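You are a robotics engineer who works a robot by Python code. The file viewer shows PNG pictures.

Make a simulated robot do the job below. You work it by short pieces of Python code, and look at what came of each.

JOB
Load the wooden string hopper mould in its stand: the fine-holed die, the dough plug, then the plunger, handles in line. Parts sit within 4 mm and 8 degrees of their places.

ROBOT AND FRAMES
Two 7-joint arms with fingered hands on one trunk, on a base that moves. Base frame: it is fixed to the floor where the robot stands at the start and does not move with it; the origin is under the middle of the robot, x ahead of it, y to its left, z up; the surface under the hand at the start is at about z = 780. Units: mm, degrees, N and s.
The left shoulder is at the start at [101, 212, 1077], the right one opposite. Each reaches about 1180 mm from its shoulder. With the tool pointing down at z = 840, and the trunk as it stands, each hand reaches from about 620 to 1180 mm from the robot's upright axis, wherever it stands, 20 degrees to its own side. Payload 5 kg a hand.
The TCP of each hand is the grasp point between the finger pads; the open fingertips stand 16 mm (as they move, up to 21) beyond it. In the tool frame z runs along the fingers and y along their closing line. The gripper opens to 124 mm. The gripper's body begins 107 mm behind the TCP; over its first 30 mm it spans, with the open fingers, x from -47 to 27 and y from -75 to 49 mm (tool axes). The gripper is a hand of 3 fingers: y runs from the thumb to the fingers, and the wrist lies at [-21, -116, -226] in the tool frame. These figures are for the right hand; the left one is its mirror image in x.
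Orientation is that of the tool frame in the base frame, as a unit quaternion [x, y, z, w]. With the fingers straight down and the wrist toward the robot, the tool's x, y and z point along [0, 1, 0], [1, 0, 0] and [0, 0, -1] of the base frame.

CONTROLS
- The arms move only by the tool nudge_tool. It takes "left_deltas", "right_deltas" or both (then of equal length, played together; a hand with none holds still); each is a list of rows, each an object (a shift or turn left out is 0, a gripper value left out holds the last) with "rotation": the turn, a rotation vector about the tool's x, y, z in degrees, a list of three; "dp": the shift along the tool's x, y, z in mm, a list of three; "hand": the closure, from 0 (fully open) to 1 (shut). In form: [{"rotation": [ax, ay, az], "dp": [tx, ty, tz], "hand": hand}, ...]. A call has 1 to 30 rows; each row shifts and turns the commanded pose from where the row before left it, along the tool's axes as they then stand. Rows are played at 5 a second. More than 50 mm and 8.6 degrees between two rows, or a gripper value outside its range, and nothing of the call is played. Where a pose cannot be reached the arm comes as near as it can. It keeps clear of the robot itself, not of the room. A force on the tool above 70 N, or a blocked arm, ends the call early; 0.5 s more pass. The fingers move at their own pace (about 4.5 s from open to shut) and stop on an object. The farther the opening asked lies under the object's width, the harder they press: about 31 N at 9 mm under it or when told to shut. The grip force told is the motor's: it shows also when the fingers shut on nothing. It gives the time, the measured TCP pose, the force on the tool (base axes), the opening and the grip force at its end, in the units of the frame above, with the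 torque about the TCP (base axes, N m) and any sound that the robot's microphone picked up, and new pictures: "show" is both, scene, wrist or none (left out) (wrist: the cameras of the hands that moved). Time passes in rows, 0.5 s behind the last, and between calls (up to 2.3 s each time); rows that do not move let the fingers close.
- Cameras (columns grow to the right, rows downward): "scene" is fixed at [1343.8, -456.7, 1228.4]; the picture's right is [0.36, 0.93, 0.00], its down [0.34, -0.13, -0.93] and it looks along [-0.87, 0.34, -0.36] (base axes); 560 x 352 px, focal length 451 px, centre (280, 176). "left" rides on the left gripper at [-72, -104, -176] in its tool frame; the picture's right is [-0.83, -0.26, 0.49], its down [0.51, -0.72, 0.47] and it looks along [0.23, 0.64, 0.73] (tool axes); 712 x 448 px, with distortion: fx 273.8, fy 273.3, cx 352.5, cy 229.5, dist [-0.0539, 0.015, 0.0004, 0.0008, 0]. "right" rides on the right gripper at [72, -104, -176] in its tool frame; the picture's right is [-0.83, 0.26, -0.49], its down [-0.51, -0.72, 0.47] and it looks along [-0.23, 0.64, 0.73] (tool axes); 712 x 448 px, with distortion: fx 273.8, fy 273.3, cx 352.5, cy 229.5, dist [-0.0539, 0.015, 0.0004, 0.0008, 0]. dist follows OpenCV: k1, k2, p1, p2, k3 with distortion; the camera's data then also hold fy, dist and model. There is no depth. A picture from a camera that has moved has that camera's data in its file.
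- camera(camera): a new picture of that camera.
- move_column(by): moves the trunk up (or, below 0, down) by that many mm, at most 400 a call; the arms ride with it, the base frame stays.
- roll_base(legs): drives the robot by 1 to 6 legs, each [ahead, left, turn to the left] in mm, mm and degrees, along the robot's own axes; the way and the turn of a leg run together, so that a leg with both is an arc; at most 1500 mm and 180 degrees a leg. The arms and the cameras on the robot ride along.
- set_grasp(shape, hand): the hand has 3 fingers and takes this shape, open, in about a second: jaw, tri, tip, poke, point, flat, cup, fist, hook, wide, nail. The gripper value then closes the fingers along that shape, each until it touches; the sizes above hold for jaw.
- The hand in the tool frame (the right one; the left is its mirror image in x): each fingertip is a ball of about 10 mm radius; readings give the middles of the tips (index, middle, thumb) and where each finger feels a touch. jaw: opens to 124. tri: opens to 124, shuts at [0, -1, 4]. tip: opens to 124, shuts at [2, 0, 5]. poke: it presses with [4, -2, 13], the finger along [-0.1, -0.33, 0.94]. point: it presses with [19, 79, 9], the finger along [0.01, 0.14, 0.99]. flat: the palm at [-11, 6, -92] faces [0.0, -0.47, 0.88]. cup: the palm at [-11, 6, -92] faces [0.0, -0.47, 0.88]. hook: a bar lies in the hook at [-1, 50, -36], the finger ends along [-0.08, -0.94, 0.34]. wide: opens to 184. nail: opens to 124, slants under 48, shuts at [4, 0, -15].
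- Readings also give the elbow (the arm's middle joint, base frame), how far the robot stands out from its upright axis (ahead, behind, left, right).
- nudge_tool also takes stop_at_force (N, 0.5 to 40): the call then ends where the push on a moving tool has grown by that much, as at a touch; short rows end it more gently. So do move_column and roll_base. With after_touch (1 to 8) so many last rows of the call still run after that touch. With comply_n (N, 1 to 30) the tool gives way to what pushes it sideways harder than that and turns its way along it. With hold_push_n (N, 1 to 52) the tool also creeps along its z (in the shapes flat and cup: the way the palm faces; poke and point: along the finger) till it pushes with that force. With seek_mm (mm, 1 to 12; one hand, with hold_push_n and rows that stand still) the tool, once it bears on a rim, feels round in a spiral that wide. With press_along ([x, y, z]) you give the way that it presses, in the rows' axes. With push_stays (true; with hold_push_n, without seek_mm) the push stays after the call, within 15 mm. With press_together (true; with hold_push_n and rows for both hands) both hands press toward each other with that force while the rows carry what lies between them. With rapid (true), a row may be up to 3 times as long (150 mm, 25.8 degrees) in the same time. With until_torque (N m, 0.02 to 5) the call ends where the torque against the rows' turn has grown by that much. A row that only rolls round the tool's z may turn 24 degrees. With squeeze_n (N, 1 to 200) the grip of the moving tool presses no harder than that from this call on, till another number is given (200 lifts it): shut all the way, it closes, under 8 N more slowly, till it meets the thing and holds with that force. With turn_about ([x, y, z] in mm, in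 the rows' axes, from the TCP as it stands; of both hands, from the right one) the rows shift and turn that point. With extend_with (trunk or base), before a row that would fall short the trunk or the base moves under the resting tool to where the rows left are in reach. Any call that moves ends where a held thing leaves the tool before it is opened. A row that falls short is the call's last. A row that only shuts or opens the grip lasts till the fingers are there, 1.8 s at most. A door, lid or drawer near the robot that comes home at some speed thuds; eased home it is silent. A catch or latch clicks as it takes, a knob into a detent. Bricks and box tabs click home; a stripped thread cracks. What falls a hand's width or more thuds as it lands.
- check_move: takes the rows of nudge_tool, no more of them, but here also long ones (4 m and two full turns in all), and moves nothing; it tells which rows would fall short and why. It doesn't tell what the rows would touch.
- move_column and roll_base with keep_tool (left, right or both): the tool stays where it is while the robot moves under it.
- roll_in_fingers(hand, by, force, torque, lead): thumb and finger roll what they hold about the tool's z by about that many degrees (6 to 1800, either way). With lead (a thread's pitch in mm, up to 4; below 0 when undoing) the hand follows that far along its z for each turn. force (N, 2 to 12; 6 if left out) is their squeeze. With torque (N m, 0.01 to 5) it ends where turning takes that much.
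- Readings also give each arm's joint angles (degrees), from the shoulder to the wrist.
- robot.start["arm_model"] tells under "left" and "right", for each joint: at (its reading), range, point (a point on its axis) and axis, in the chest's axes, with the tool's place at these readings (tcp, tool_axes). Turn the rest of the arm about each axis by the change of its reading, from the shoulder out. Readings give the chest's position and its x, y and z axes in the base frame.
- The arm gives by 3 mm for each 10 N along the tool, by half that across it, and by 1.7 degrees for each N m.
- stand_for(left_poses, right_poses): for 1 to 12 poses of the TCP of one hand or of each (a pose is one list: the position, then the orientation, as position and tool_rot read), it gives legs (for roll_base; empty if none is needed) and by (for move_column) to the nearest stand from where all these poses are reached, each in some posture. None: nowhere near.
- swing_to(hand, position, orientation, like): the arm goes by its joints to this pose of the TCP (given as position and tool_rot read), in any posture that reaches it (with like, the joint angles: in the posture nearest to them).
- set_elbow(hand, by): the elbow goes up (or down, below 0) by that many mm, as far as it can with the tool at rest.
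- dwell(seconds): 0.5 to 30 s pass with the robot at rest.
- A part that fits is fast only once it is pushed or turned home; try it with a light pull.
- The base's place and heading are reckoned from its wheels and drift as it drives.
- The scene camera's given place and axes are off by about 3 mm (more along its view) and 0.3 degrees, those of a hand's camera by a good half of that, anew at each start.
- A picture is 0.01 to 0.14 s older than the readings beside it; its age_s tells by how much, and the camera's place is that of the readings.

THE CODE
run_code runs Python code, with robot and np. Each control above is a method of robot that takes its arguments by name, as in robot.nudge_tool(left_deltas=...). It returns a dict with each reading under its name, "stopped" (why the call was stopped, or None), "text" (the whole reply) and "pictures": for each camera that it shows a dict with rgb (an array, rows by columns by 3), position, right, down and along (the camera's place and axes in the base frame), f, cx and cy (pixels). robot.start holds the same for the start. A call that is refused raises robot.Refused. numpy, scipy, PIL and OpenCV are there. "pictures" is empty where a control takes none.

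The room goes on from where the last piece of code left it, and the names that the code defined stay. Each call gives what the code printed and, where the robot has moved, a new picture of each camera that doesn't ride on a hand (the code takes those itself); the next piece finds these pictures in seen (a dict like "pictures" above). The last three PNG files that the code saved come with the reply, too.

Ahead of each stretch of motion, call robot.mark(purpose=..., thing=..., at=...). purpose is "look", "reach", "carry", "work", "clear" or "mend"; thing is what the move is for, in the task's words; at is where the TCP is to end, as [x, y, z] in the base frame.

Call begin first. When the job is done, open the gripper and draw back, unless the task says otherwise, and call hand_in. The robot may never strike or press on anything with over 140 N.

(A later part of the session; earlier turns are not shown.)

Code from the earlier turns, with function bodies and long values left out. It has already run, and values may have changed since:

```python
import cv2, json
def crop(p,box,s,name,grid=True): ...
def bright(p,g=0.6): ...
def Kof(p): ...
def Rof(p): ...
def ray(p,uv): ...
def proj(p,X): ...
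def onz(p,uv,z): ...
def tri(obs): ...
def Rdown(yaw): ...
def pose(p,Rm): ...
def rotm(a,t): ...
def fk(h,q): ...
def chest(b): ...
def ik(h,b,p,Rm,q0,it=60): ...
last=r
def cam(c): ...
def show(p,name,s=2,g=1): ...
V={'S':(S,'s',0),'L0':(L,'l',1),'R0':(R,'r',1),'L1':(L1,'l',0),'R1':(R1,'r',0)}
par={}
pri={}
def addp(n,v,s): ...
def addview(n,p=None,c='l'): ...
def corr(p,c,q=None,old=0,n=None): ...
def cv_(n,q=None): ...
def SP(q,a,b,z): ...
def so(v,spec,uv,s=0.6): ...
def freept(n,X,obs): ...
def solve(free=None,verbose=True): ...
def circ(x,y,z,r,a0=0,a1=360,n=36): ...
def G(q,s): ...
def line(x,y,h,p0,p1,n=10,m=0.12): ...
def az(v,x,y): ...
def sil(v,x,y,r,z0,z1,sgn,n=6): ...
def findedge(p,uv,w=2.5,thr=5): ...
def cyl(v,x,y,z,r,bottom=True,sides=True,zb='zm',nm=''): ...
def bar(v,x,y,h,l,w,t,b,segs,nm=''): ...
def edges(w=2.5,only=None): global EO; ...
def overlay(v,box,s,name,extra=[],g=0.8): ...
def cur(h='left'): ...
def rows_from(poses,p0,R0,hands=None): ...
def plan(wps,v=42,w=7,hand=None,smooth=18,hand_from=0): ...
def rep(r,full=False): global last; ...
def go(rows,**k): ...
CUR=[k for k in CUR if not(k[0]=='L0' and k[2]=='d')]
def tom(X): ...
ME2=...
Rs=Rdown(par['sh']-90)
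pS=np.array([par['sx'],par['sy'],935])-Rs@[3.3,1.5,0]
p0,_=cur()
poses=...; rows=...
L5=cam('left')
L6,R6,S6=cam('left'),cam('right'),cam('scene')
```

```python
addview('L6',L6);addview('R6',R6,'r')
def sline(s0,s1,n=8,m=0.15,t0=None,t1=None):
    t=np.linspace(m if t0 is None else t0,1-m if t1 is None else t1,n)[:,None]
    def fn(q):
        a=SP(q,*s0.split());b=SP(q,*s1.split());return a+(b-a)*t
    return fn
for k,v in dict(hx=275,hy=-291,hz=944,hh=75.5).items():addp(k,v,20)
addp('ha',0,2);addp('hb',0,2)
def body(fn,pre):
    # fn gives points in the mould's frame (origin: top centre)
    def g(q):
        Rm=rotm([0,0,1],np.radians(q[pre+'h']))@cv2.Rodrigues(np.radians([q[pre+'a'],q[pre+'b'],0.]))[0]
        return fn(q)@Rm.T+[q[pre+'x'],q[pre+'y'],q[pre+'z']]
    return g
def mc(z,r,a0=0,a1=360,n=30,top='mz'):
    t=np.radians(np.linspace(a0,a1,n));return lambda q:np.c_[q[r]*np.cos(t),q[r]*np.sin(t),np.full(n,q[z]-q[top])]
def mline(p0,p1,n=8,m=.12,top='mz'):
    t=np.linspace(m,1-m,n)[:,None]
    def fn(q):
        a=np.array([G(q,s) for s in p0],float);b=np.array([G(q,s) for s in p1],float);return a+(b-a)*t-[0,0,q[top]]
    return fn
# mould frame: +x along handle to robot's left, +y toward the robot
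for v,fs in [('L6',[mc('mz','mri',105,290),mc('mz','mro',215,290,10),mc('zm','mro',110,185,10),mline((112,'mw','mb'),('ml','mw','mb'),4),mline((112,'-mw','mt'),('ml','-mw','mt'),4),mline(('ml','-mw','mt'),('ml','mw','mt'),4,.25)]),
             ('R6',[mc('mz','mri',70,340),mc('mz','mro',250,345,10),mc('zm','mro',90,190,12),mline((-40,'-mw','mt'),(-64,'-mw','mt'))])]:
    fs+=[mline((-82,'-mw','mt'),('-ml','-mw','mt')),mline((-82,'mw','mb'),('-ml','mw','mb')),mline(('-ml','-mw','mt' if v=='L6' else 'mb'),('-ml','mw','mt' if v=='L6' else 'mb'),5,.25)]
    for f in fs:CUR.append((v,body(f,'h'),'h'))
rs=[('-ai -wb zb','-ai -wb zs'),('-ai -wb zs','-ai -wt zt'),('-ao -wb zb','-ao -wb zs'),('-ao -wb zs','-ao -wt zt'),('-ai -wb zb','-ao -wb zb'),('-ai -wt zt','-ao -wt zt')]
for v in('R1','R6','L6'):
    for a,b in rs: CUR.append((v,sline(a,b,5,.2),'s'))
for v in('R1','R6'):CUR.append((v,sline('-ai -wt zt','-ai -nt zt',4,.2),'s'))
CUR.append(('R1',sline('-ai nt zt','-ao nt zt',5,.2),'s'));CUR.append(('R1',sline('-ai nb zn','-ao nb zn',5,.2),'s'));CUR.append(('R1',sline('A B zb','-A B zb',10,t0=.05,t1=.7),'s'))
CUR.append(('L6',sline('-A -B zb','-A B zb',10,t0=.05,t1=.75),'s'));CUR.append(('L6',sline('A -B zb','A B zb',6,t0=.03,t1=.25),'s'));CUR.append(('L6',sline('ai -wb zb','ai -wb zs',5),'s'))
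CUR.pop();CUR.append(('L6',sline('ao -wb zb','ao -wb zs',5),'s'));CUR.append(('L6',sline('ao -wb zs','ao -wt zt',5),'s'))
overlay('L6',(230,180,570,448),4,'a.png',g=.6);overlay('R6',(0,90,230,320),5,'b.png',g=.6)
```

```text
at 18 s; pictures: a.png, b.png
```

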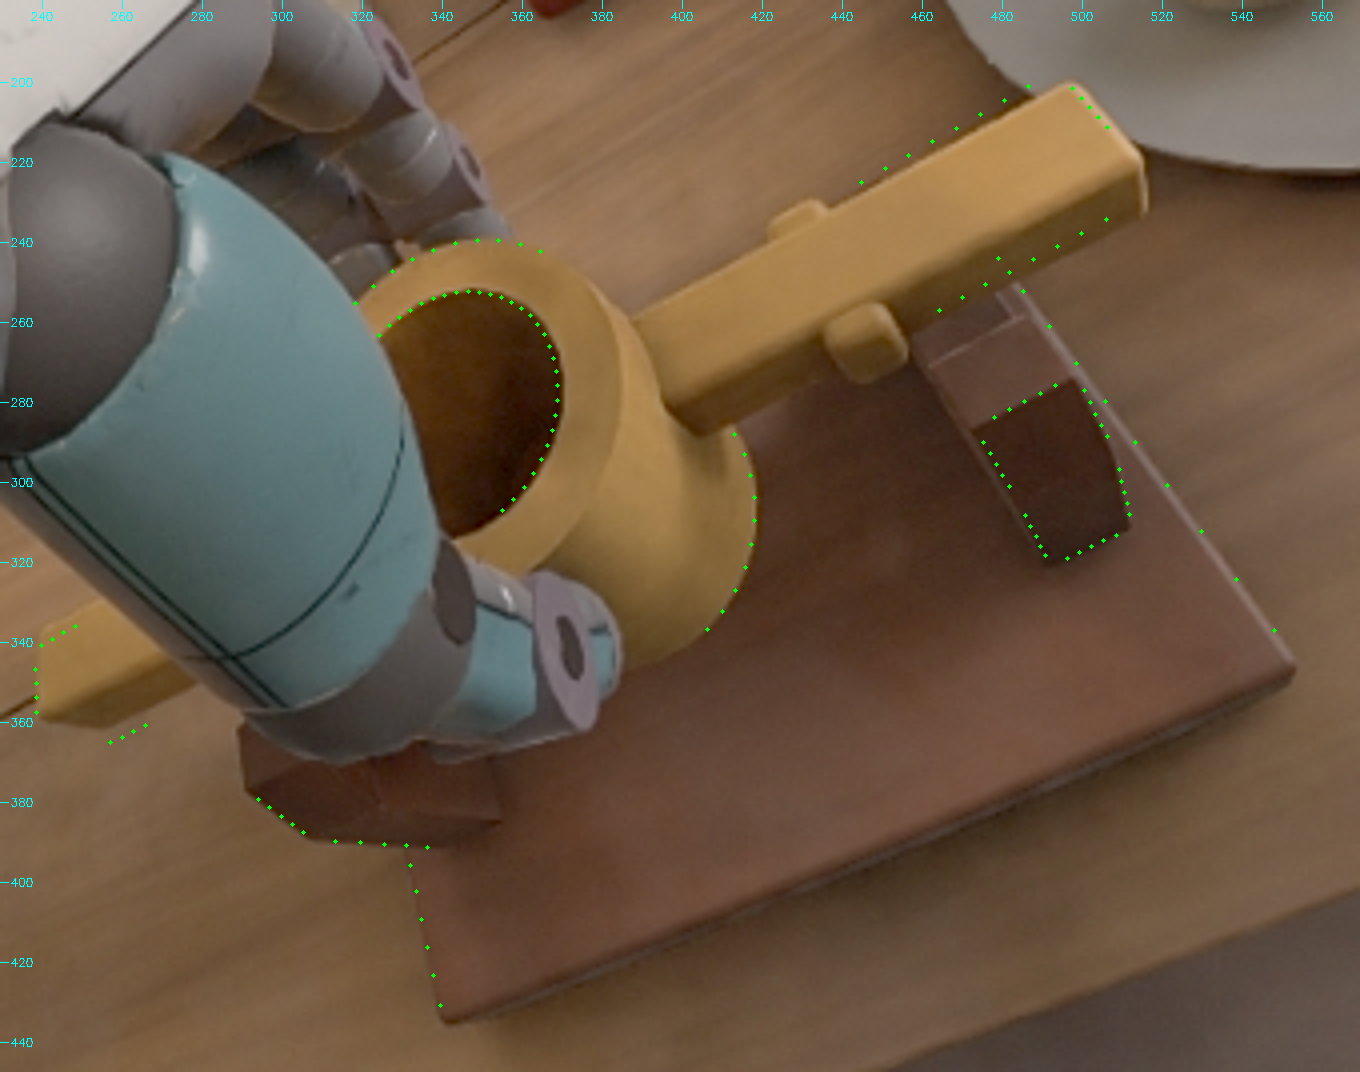

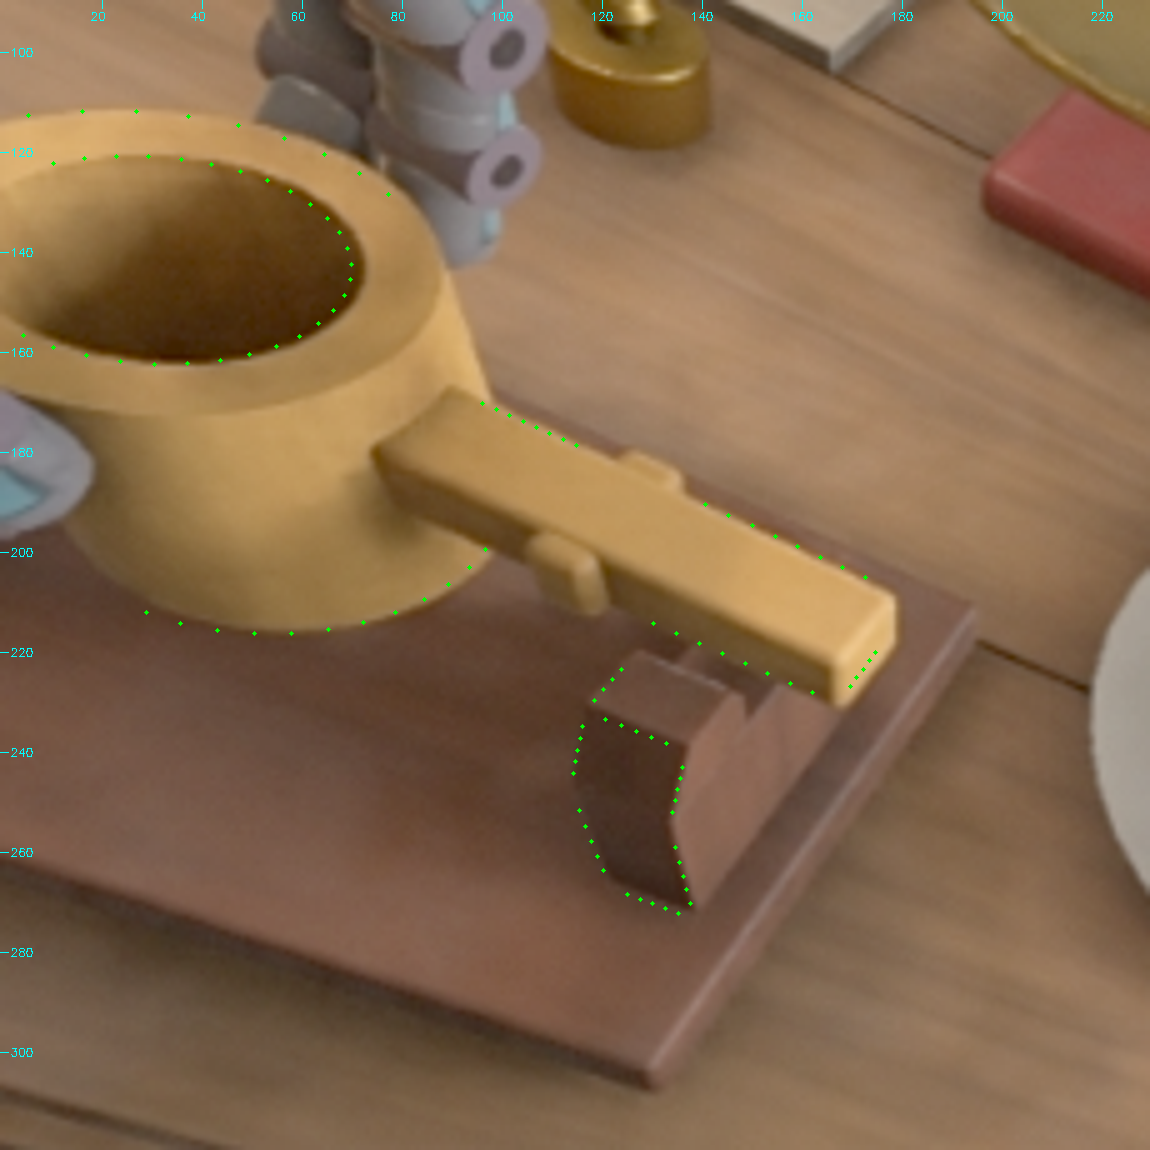

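```python
for n in pri:
    if '_r' in n: pri[n]=(0,0.1)
def addview(n,p=None,c='l'):
    if p is not None: V[n]=(p,c,0)
    for i in range(3): addp(f'{n}_t{i}',0,0.4);addp(f'{n}_r{i}',0,0.1)
par['hh']=74.3;par['hy']=-292
H=['hx','hy','hz','hh','ha','hb']
edges(3,['L6','R6','R1']);solve(H);edges(1.5,['L6','R6','R1']);solve()
overlay('L6',(230,180,570,448),4,'a.png',g=.6);overlay('R6',(0,90,230,320),5,'b.png',g=.6)
```

```text
rms 0.77 hx=275.16(0.2) hy=-292.35(0.1) hz=943.78(0.3) hh=74.26(0.1) ha=-0.44(0.3) hb=-0.27(0.1)
rms 0.55 st0=14.57(2.1) sr0=-0.10(0.1) st1=-2.40(1.8) sr1=-0.44(0.2) st2=1.22(1.8) sr2=0.14(0.1) lt0=0.04(0.9) lr0=-0.03(0.1) lt1=-0.55(1.0) lr1=0.08(0.1) lt2=1.60(1.3) lr2=-0.03(0.1) rt0=-1.50(1.2) rr0=-0.14(0.1) rt1=-0.33(1.0) rr1=0.01(0.1) rt2=-1.16(1.4) rr2=-0.01(0.1) ox=0.40(1.3) oy=2.89(1.7) oh=0.24(0.1) sx=276.79(0.8) sy=-292.20(0.8) sh=75.92(0.1) A=114.29(0.3) B=78.77(0.4) zb=804.97(1.6) ai=80.14(0.3) ao=101.44(0.3) wb=39.34(0.2) zs=865.96(1.6) wt=29.67(0.2) zt=887.48(1.5) nt=14.85(0.3) nb=12.71(0.8) zn=864.36(2.2) ztab=781.33(2.3) mc1_0=948.17(2.1) mc1_1=-393.68(1.5) mc1_2=792.03(2.3) mc2_0=560.32(1.1) mc2_1=-313.50(1.3) mc2_2=789.56(2.5) mx=785.38(0.9) my=-264.26(1.0) mz=867.75(1.5) mh=-2.23(0.1) mro=35.90(0.1) mri=24.62(0.1) ml=126.95(0.4) mw=10.21(0.2) mt=848.97(1.5) mb=828.55(1.5) dx=712.04(1.0) dy=-108.55(1.0) dz=803.66(1.6) dr=24.10(0.2) ux=845.07(1.0) uy=-150.34(1.1) uz=822.79(1.5) ur=22.87(0.1) px=788.32(1.1) py=-34.60(1.1) ph=-10.26(0.1) pl=127.96(0.4) pw=10.68(0.2) pt=880.46(1.5) pb=860.99(1.5) pr=23.70(0.2) zm=792.95(1.6) m2x=733.90(0.9) m2y=-265.47(0.9) m2h=-2.56(0.2) hx=274.79(0.8) hy=-292.04(0.8) hz=943.84(1.5) hh=74.10(0.1) ha=-0.71(0.2) hb=-0.13(0.2)
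at 18 s; pictures: a.png, b.png
```

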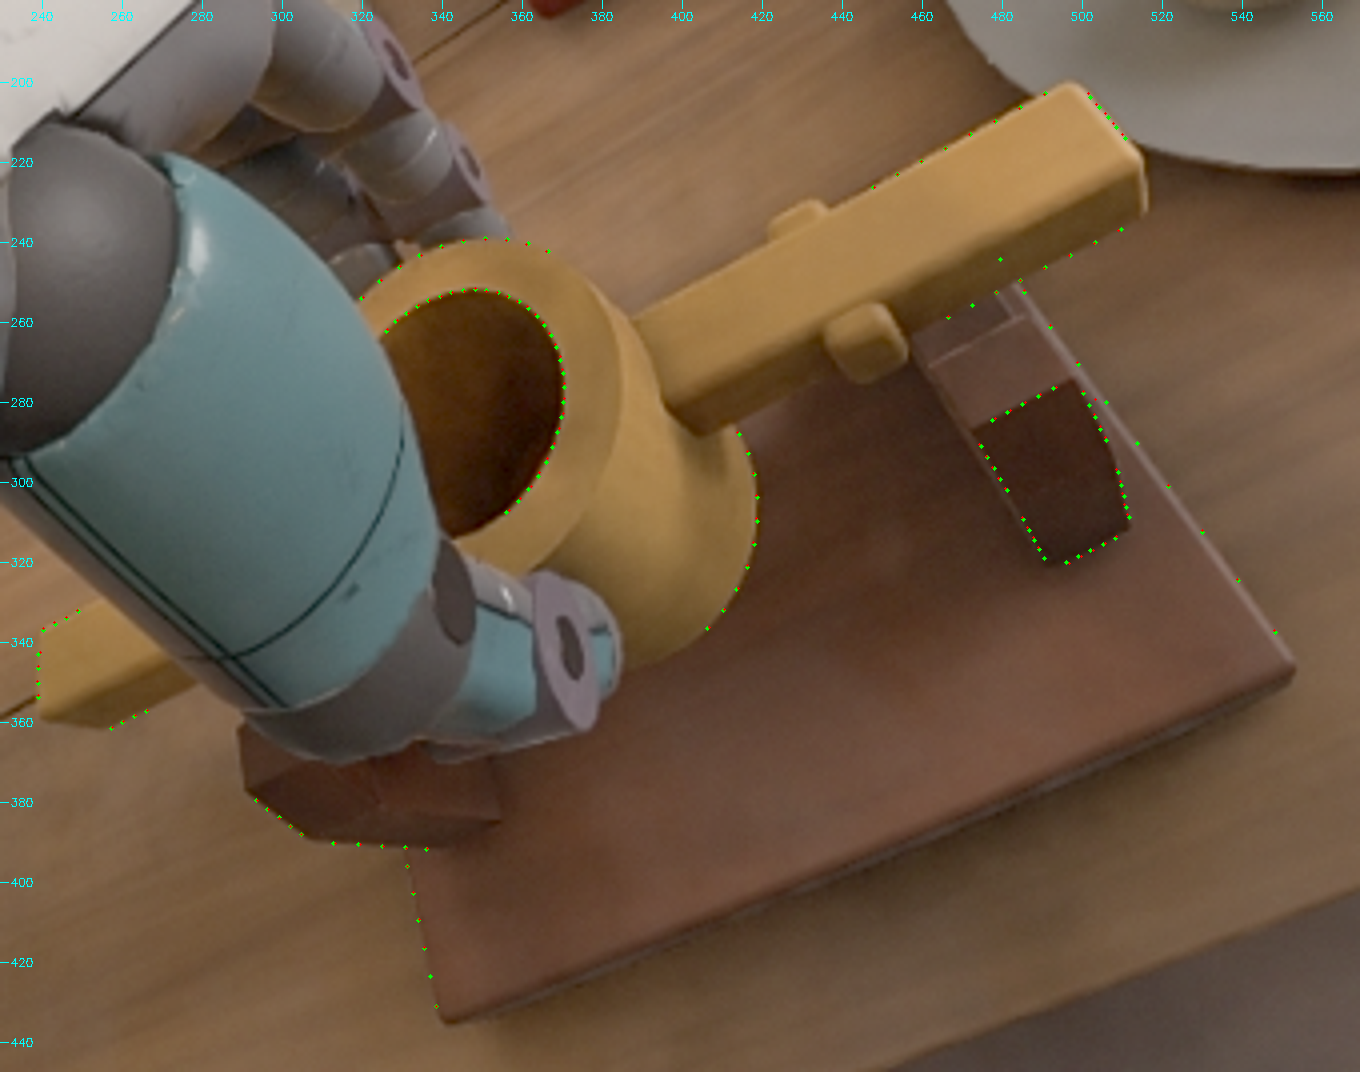

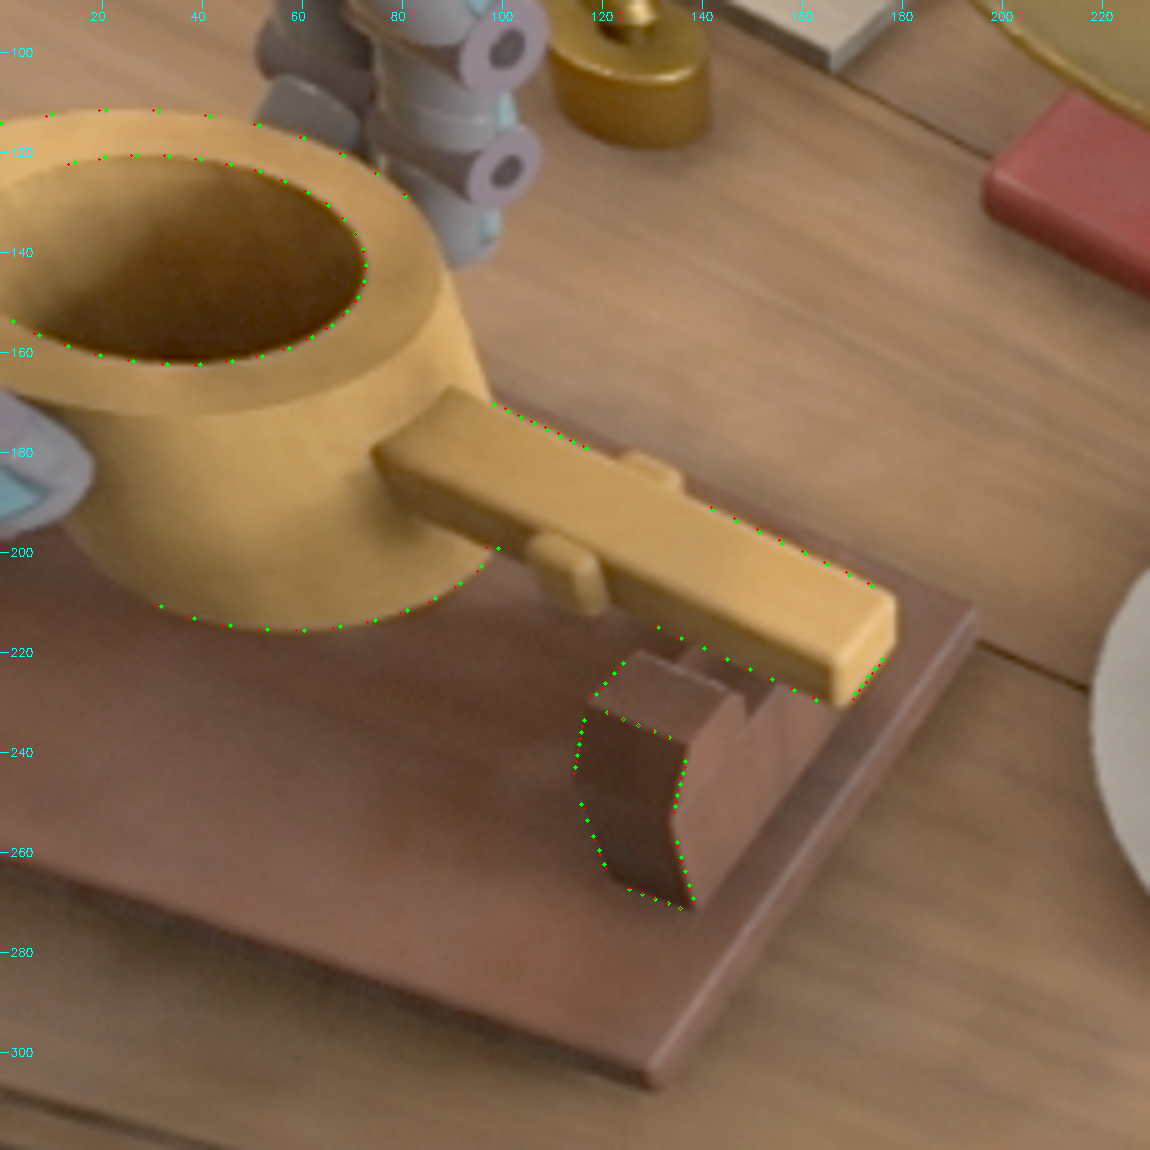

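```python
def rel(steps):
    # steps: (base-frame shift, yaw change)
    p,Rm=cur();p0,R0=p,Rm;ps=[]
    for d,a in steps:
        p=p+np.array(d,float);Rm=rotm([0,0,1],np.radians(a))@Rm;ps.append((p,Rm))
    return rows_from(ps,p0,R0)
go(rel([((0.9,-0.15,-5),0.9),((0.9,-0.15,-6),0.9)]+[((0,0,-5),0)]*4+[((0,0,-2),0)]*6),stop_at_force=4)
L7,R7=cam('left'),cam('right')
crop(bright(L7,0.7),(230,180,570,448),4,'a.png');crop(bright(R7,0.7),(0,90,230,320),5,'b.png');crop(bright(cam('scene'),0.7),(110,80,270,210),8,'c.png')
```

```text
t 21.3 stopped stopped in row 12 (left hand): the force on the tool changed by as much as was asked; the commanded pose now lies on the row's line, as far along as the tool got pos [ 273.7 -294.   895.5] yaw -12.82 z [0.0047, 0.0037, -1.0] F [0.7, 0.5, 0.3] T [0.01, 0.04, 0.0] w 62.7 gf 18.0 
 tips [[-8.7, 42.8, 5.7], [15.2, 42.3, 5.0], [-1.5, -41.9, 3.9]] q [141.5, 5.7, -95.0, 123.6, 69.8, -100.2, 123.3] el [453.0, 78.6, 1195.5]
  | left_touch: [[-6.8, 35.0, 5.2], [13.7, 35.0, 4.4], [1.4, -34.9, 3.5]]
  | left joints allow a turn about the tool's z of: [280.0, -70.0]
  | stopped in row 12 (left hand): the force on the tool changed by as much as was asked; the commanded pose now lies on the row's line, as far along as the tool got
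at 21 s; pictures: scene, a.png, b.png, c.png
```

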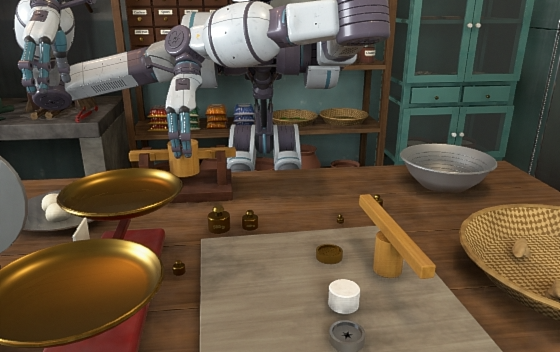

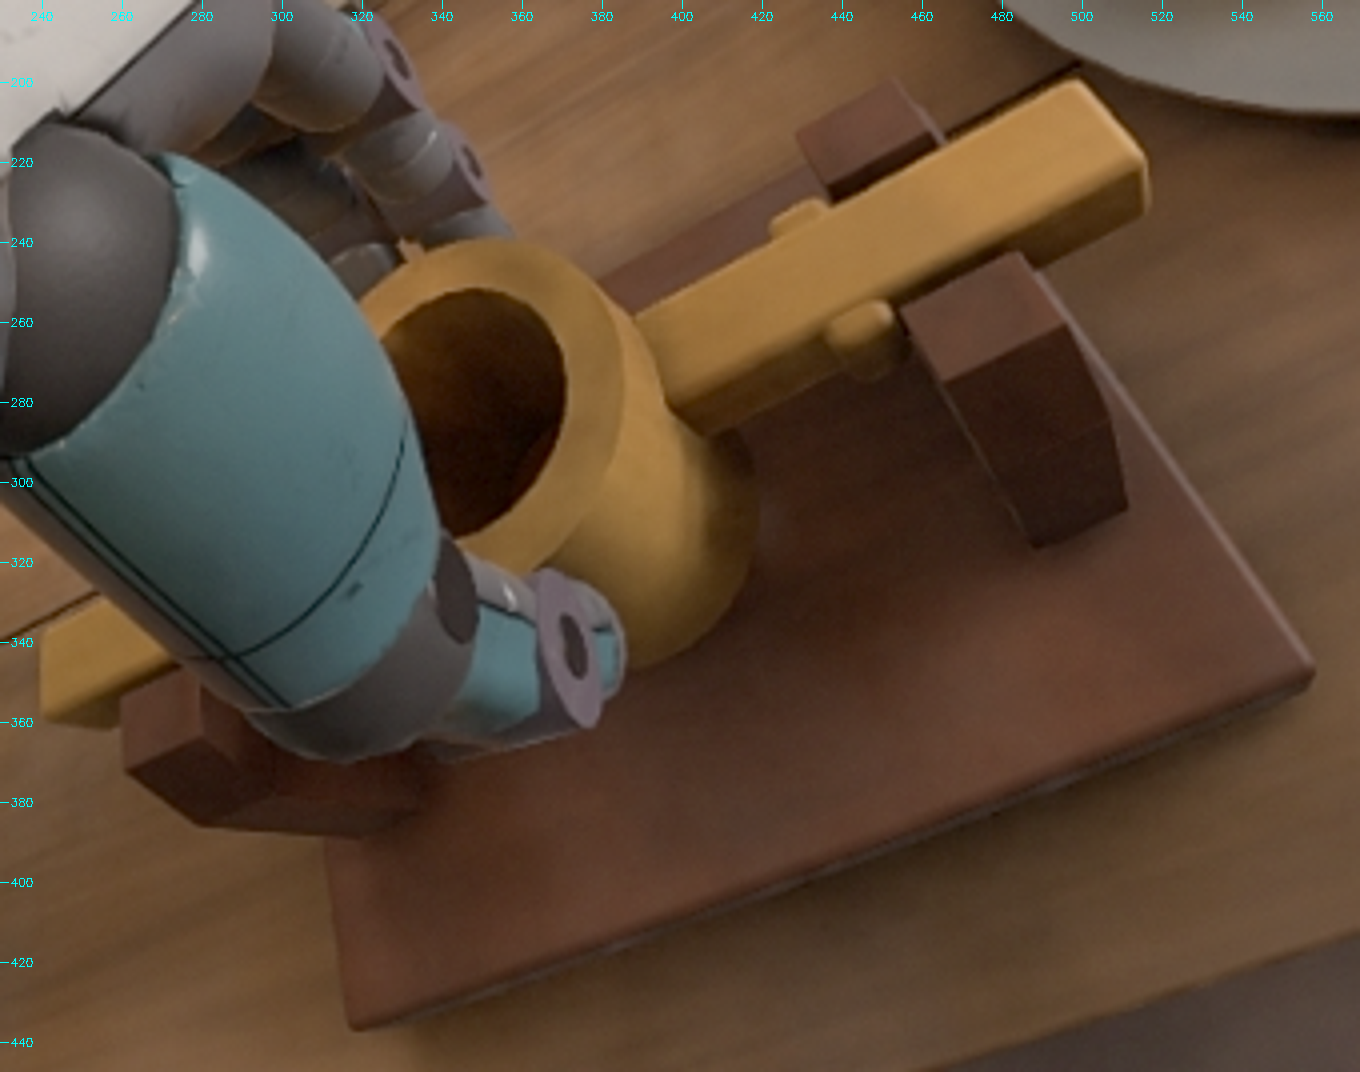

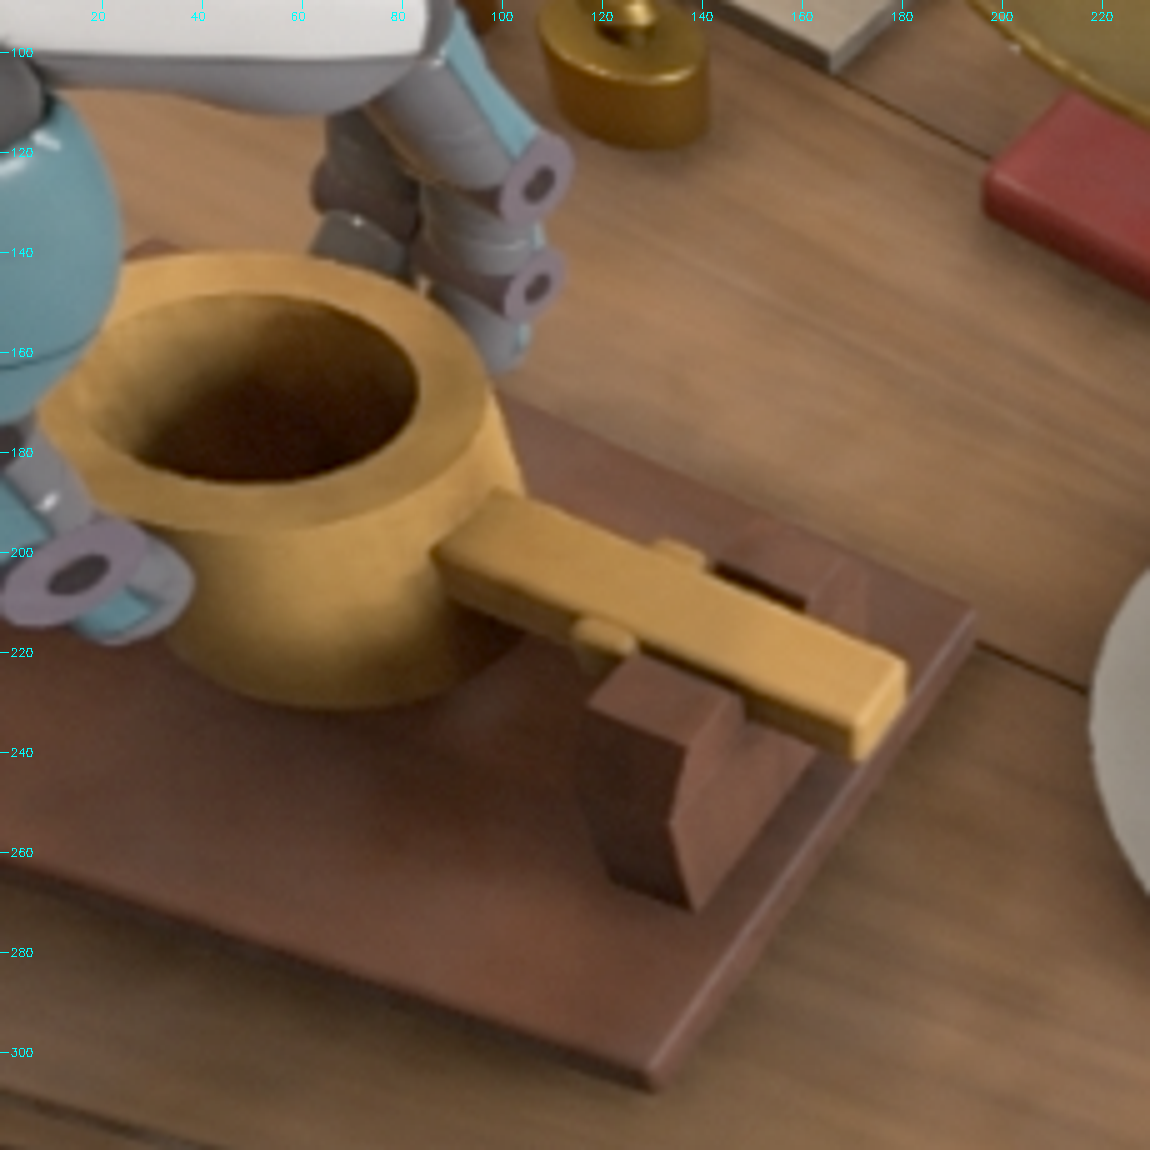

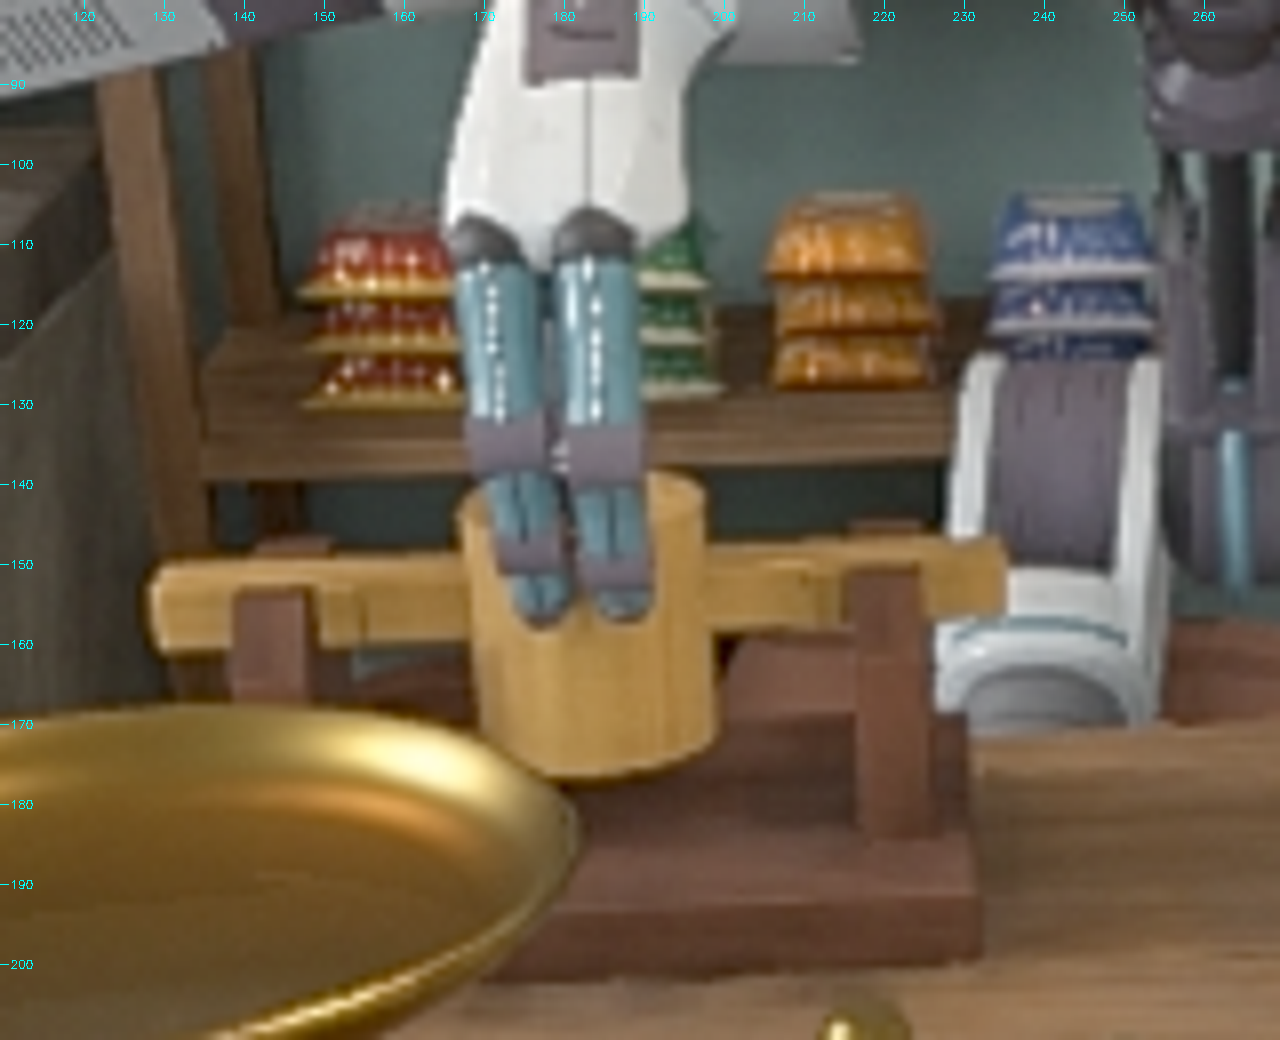

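```python
p0,R0_=cur()
Rd=Rdown(-25)
pd=np.array([par['dx'],par['dy'],850])-Rd@[3,0,0]
robot.mark(purpose='clear',thing='string hopper mould',at=[float(v) for v in p0])
go([{'hand':0.33}])
robot.mark(purpose='reach',thing='fine-holed die',at=[float(pd[0]),float(pd[1]),810])
rows,poses=plan([(p0+[0,0,75],R0_),((480,-205,975),Rdown(-22)),(pd+[-15,-6,65],Rd),(pd,Rd)],v=42,hand=0.46,hand_from=5,smooth=15)
c=robot.check_move(left_deltas=rows);print(len(rows),c['text'])
if 'every row' in c['text']: go(rows)
L8,R8,S8=cam('left'),cam('right'),cam('scene');addview('L8',L8);addview('R8',R8,'r');st8=last
DE=[circ('dx','dy','dz','dr'),circ('dx','dy','zm','dr')]
overlay('L8',(300,200,480,380),7,'a.png',extra=DE);crop(bright(R8,0.7),(0,90,230,320),5,'b.png');crop(S8,(270,160,400,280),8,'c.png')
```

```text
t 22.7 stopped None pos [ 273.6 -294.   895.5] yaw -12.82 z [0.0047, 0.0037, -1.0] F [-1.2, -0.5, 0.0] T [0.0, -0.04, -0.02] w 83.8 gf 0.0 
 tips [[-8.3, 51.6, 4.9], [15.5, 50.9, 4.5], [-0.1, -53.2, 3.9]] q [141.5, 5.7, -95.0, 123.6, 69.7, -100.2, 123.4] el [453.0, 78.6, 1195.5]
  | left_mean force: [0.23, -0.15, -0.06]
  | right_mean force: [-0.02, -0.15, -0.03]
  | left joints allow a turn about the tool's z of: [280.0, -70.0]
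17 every row is in reach
left fingertips at the last pose, as now bent (base frame): [[754.0, -138.0, 843.0], [764.0, -116.0, 843.0], [664.0, -86.0, 844.0]]
t 26.6 stopped None pos [ 713.1 -109.   848.4] yaw -24.91 z [-0.0044, -0.0005, -1.0] F [0.4, 0.6, 0.5] T [-0.02, 0.02, 0.01] w 67.1 gf 0.1 
 tips [[-7.5, 42.4, 4.7], [15.3, 43.4, 4.8], [-0.8, -44.0, 3.4]] q [134.1, 41.9, -100.6, 97.6, 63.6, -61.8, 59.4] el [466.7, 375.3, 1119.2]
  | left joints allow a turn about the tool's z of: [190.0, -140.0]
at 27 s; pictures: scene, a.png, b.png, c.png
```

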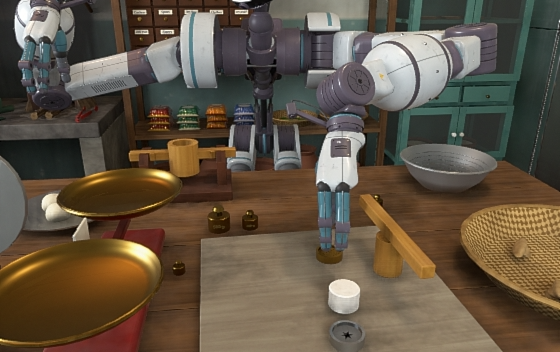

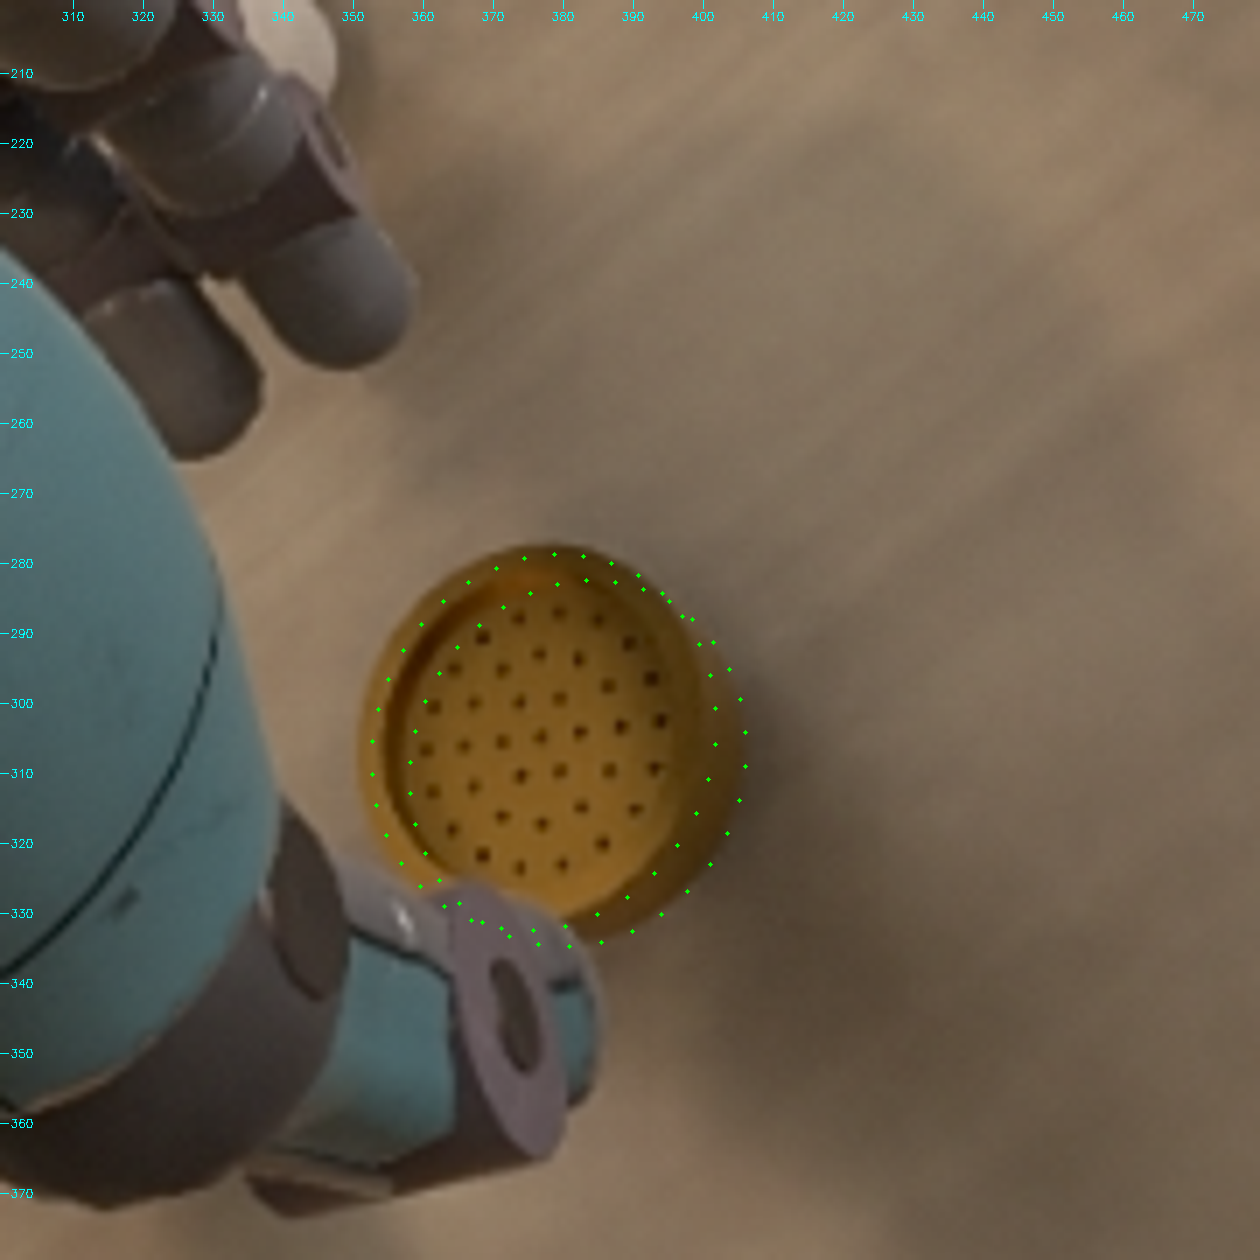

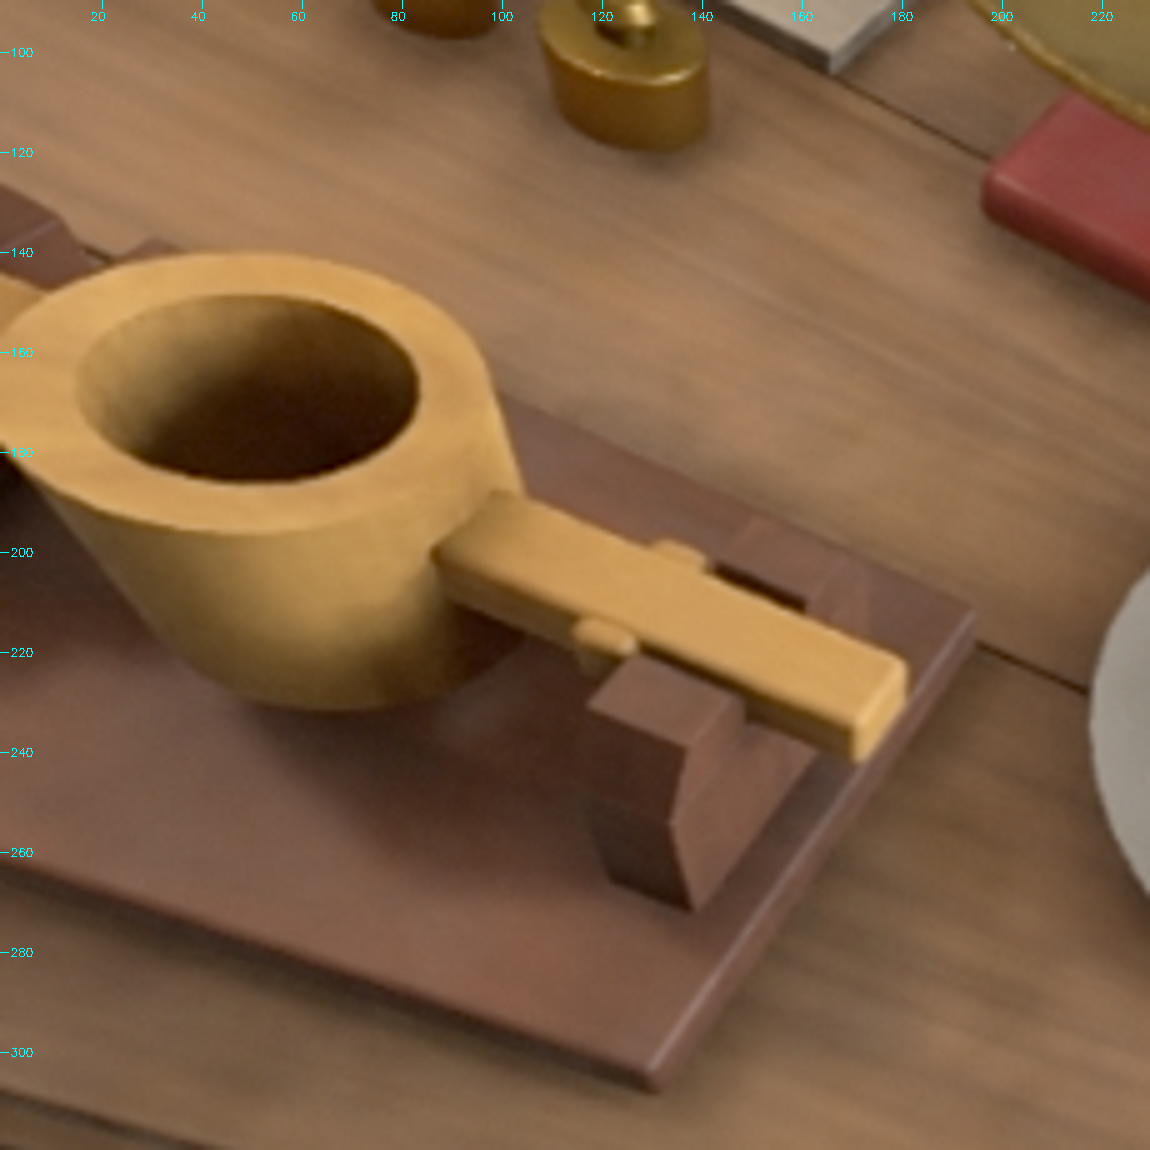

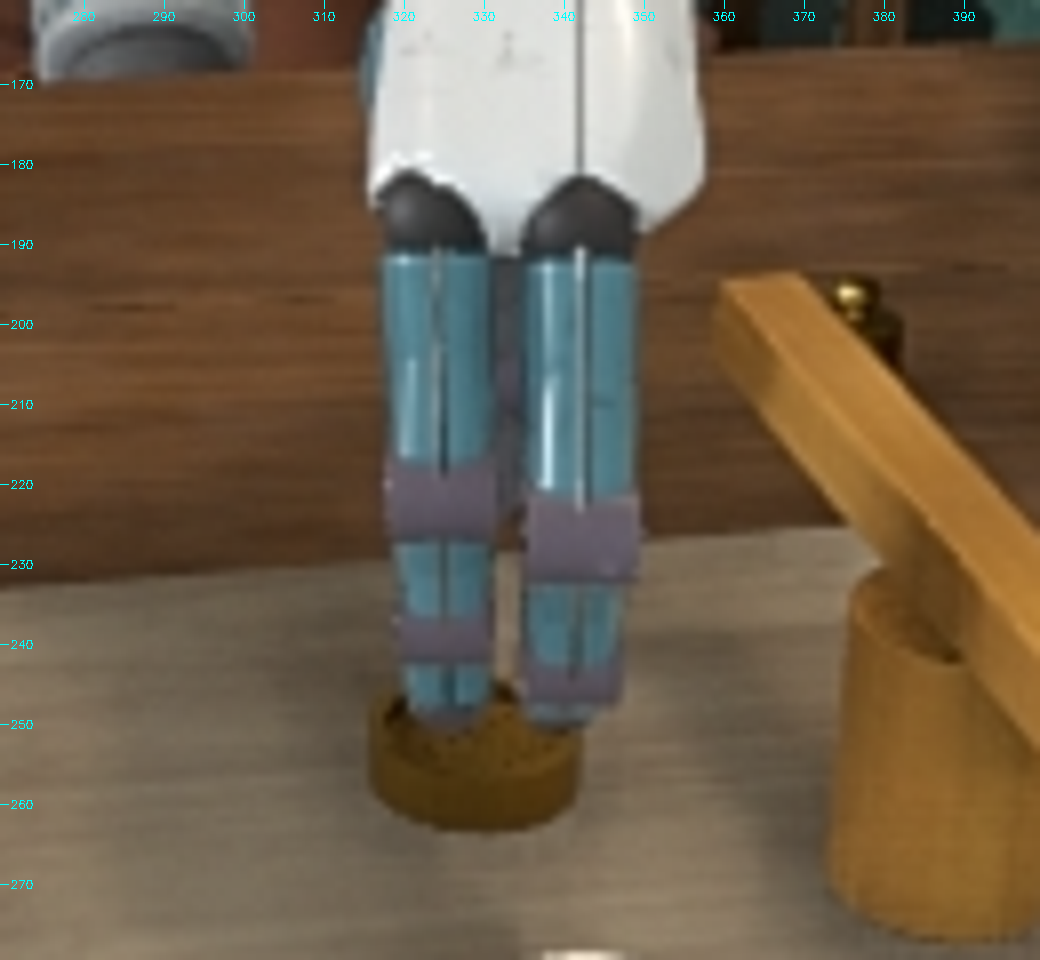

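```python
a,d=az('L8','dx','dy')
CUR.append(('L8',circ('dx','dy','dz','dr',a+105,a+250,24),'d'));CUR.append(('L8',circ('dx','dy','zm','dr',a-30,a+80,20),'d'));CUR.append(('L8',circ('dx','dy','dz','dr',a-38,a+5,8),'d'))
par['dz']=806;par['dx']+=0.3;par['dy']+=.6
for k,v in dict(kx=276,ky=-292.5,kz=906,kh=76).items():addp(k,v,20)
addp('ka',0,0.05);addp('kb',0,0.05)
for f in [mc('mz','mri',40,340),mc('mz','mro',250,345,10),mc('zm','mro',90,160,12),mline((-40,'-mw','mt'),(-64,'-mw','mt')),mline((-105,'-mw','mt'),('-ml','-mw','mt')),mline((-112,'mw','mb'),('-ml','mw','mb')),mline(('-ml','-mw','mb'),('-ml','mw','mb'),5,.25)]:CUR.append(('R8',body(f,'k'),'k'))
for a_,b_ in rs: CUR.append(('R8',sline(a_,b_,5,.2),'s'))
edges(1.25);solve(['dx','dy','dz','dr','kx','ky','kz','kh']);edges(1.25);solve()
overlay('L8',(335,260,425,350),12,'a.png');overlay('R8',(0,90,230,320),5,'b.png');overlay('R0',(100,95,160,145),14,'c.png')
```

```text
rms 0.55 dx=712.80(0.2) dy=-108.35(0.1) dz=805.33(0.4) dr=24.32(0.1) kx=276.78(0.5) ky=-293.30(0.3) kz=907.06(0.7) kh=76.17(0.3)
rms 0.5 st0=13.72(1.9) sr0=-0.05(0.1) st1=-1.98(1.8) sr1=-0.40(0.2) st2=1.79(1.8) sr2=0.08(0.1) lt0=-0.15(0.9) lr0=-0.03(0.1) lt1=-0.59(1.0) lr1=0.12(0.1) lt2=1.85(1.2) lr2=-0.03(0.1) rt0=-1.66(1.2) rr0=-0.14(0.1) rt1=-0.46(1.0) rr1=-0.03(0.1) rt2=-1.01(1.3) rr2=0.01(0.1) ox=0.38(1.1) oy=2.39(1.6) oh=0.25(0.1) sx=277.15(0.7) sy=-292.03(0.8) sh=75.90(0.1) A=114.20(0.3) B=78.71(0.4) zb=805.46(1.7) ai=80.10(0.3) ao=101.35(0.3) wb=39.34(0.2) zs=866.33(1.6) wt=29.67(0.2) zt=887.77(1.5) nt=14.84(0.3) nb=12.68(0.7) zn=864.72(2.2) ztab=782.07(2.2) mc1_0=947.84(2.1) mc1_1=-393.59(1.5) mc1_2=792.70(2.3) mc2_0=560.56(1.1) mc2_1=-313.51(1.2) mc2_2=789.97(2.5) mx=785.34(0.7) my=-264.34(0.8) mz=868.17(1.5) mh=-2.24(0.1) mro=35.83(0.1) mri=24.57(0.1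) ml=126.75(0.4) mw=10.17(0.2) mt=849.41(1.5) mb=828.92(1.5) dx=712.15(0.8) dy=-108.68(0.9) dz=805.52(1.6) dr=24.27(0.2) ux=844.93(0.9) uy=-150.49(0.9) uz=823.38(1.5) ur=22.83(0.1) px=788.22(0.9) py=-34.86(1.0) ph=-10.28(0.1) pl=127.79(0.4) pw=10.65(0.2) pt=881.06(1.5) pb=861.56(1.5) pr=23.61(0.2) zm=793.43(1.6) m2x=733.78(0.9) m2y=-265.45(0.7) m2h=-2.55(0.2) hx=274.99(0.7) hy=-291.96(0.8) hz=944.23(1.5) hh=74.09(0.1) ha=-0.74(0.2) hb=-0.17(0.2) kx=276.23(0.9) ky=-293.05(0.9) kz=907.32(1.7) kh=76.28(0.2) ka=-0.00(0.0) kb=0.00(0.1)
at 27 s; pictures: a.png, b.png, c.png
```

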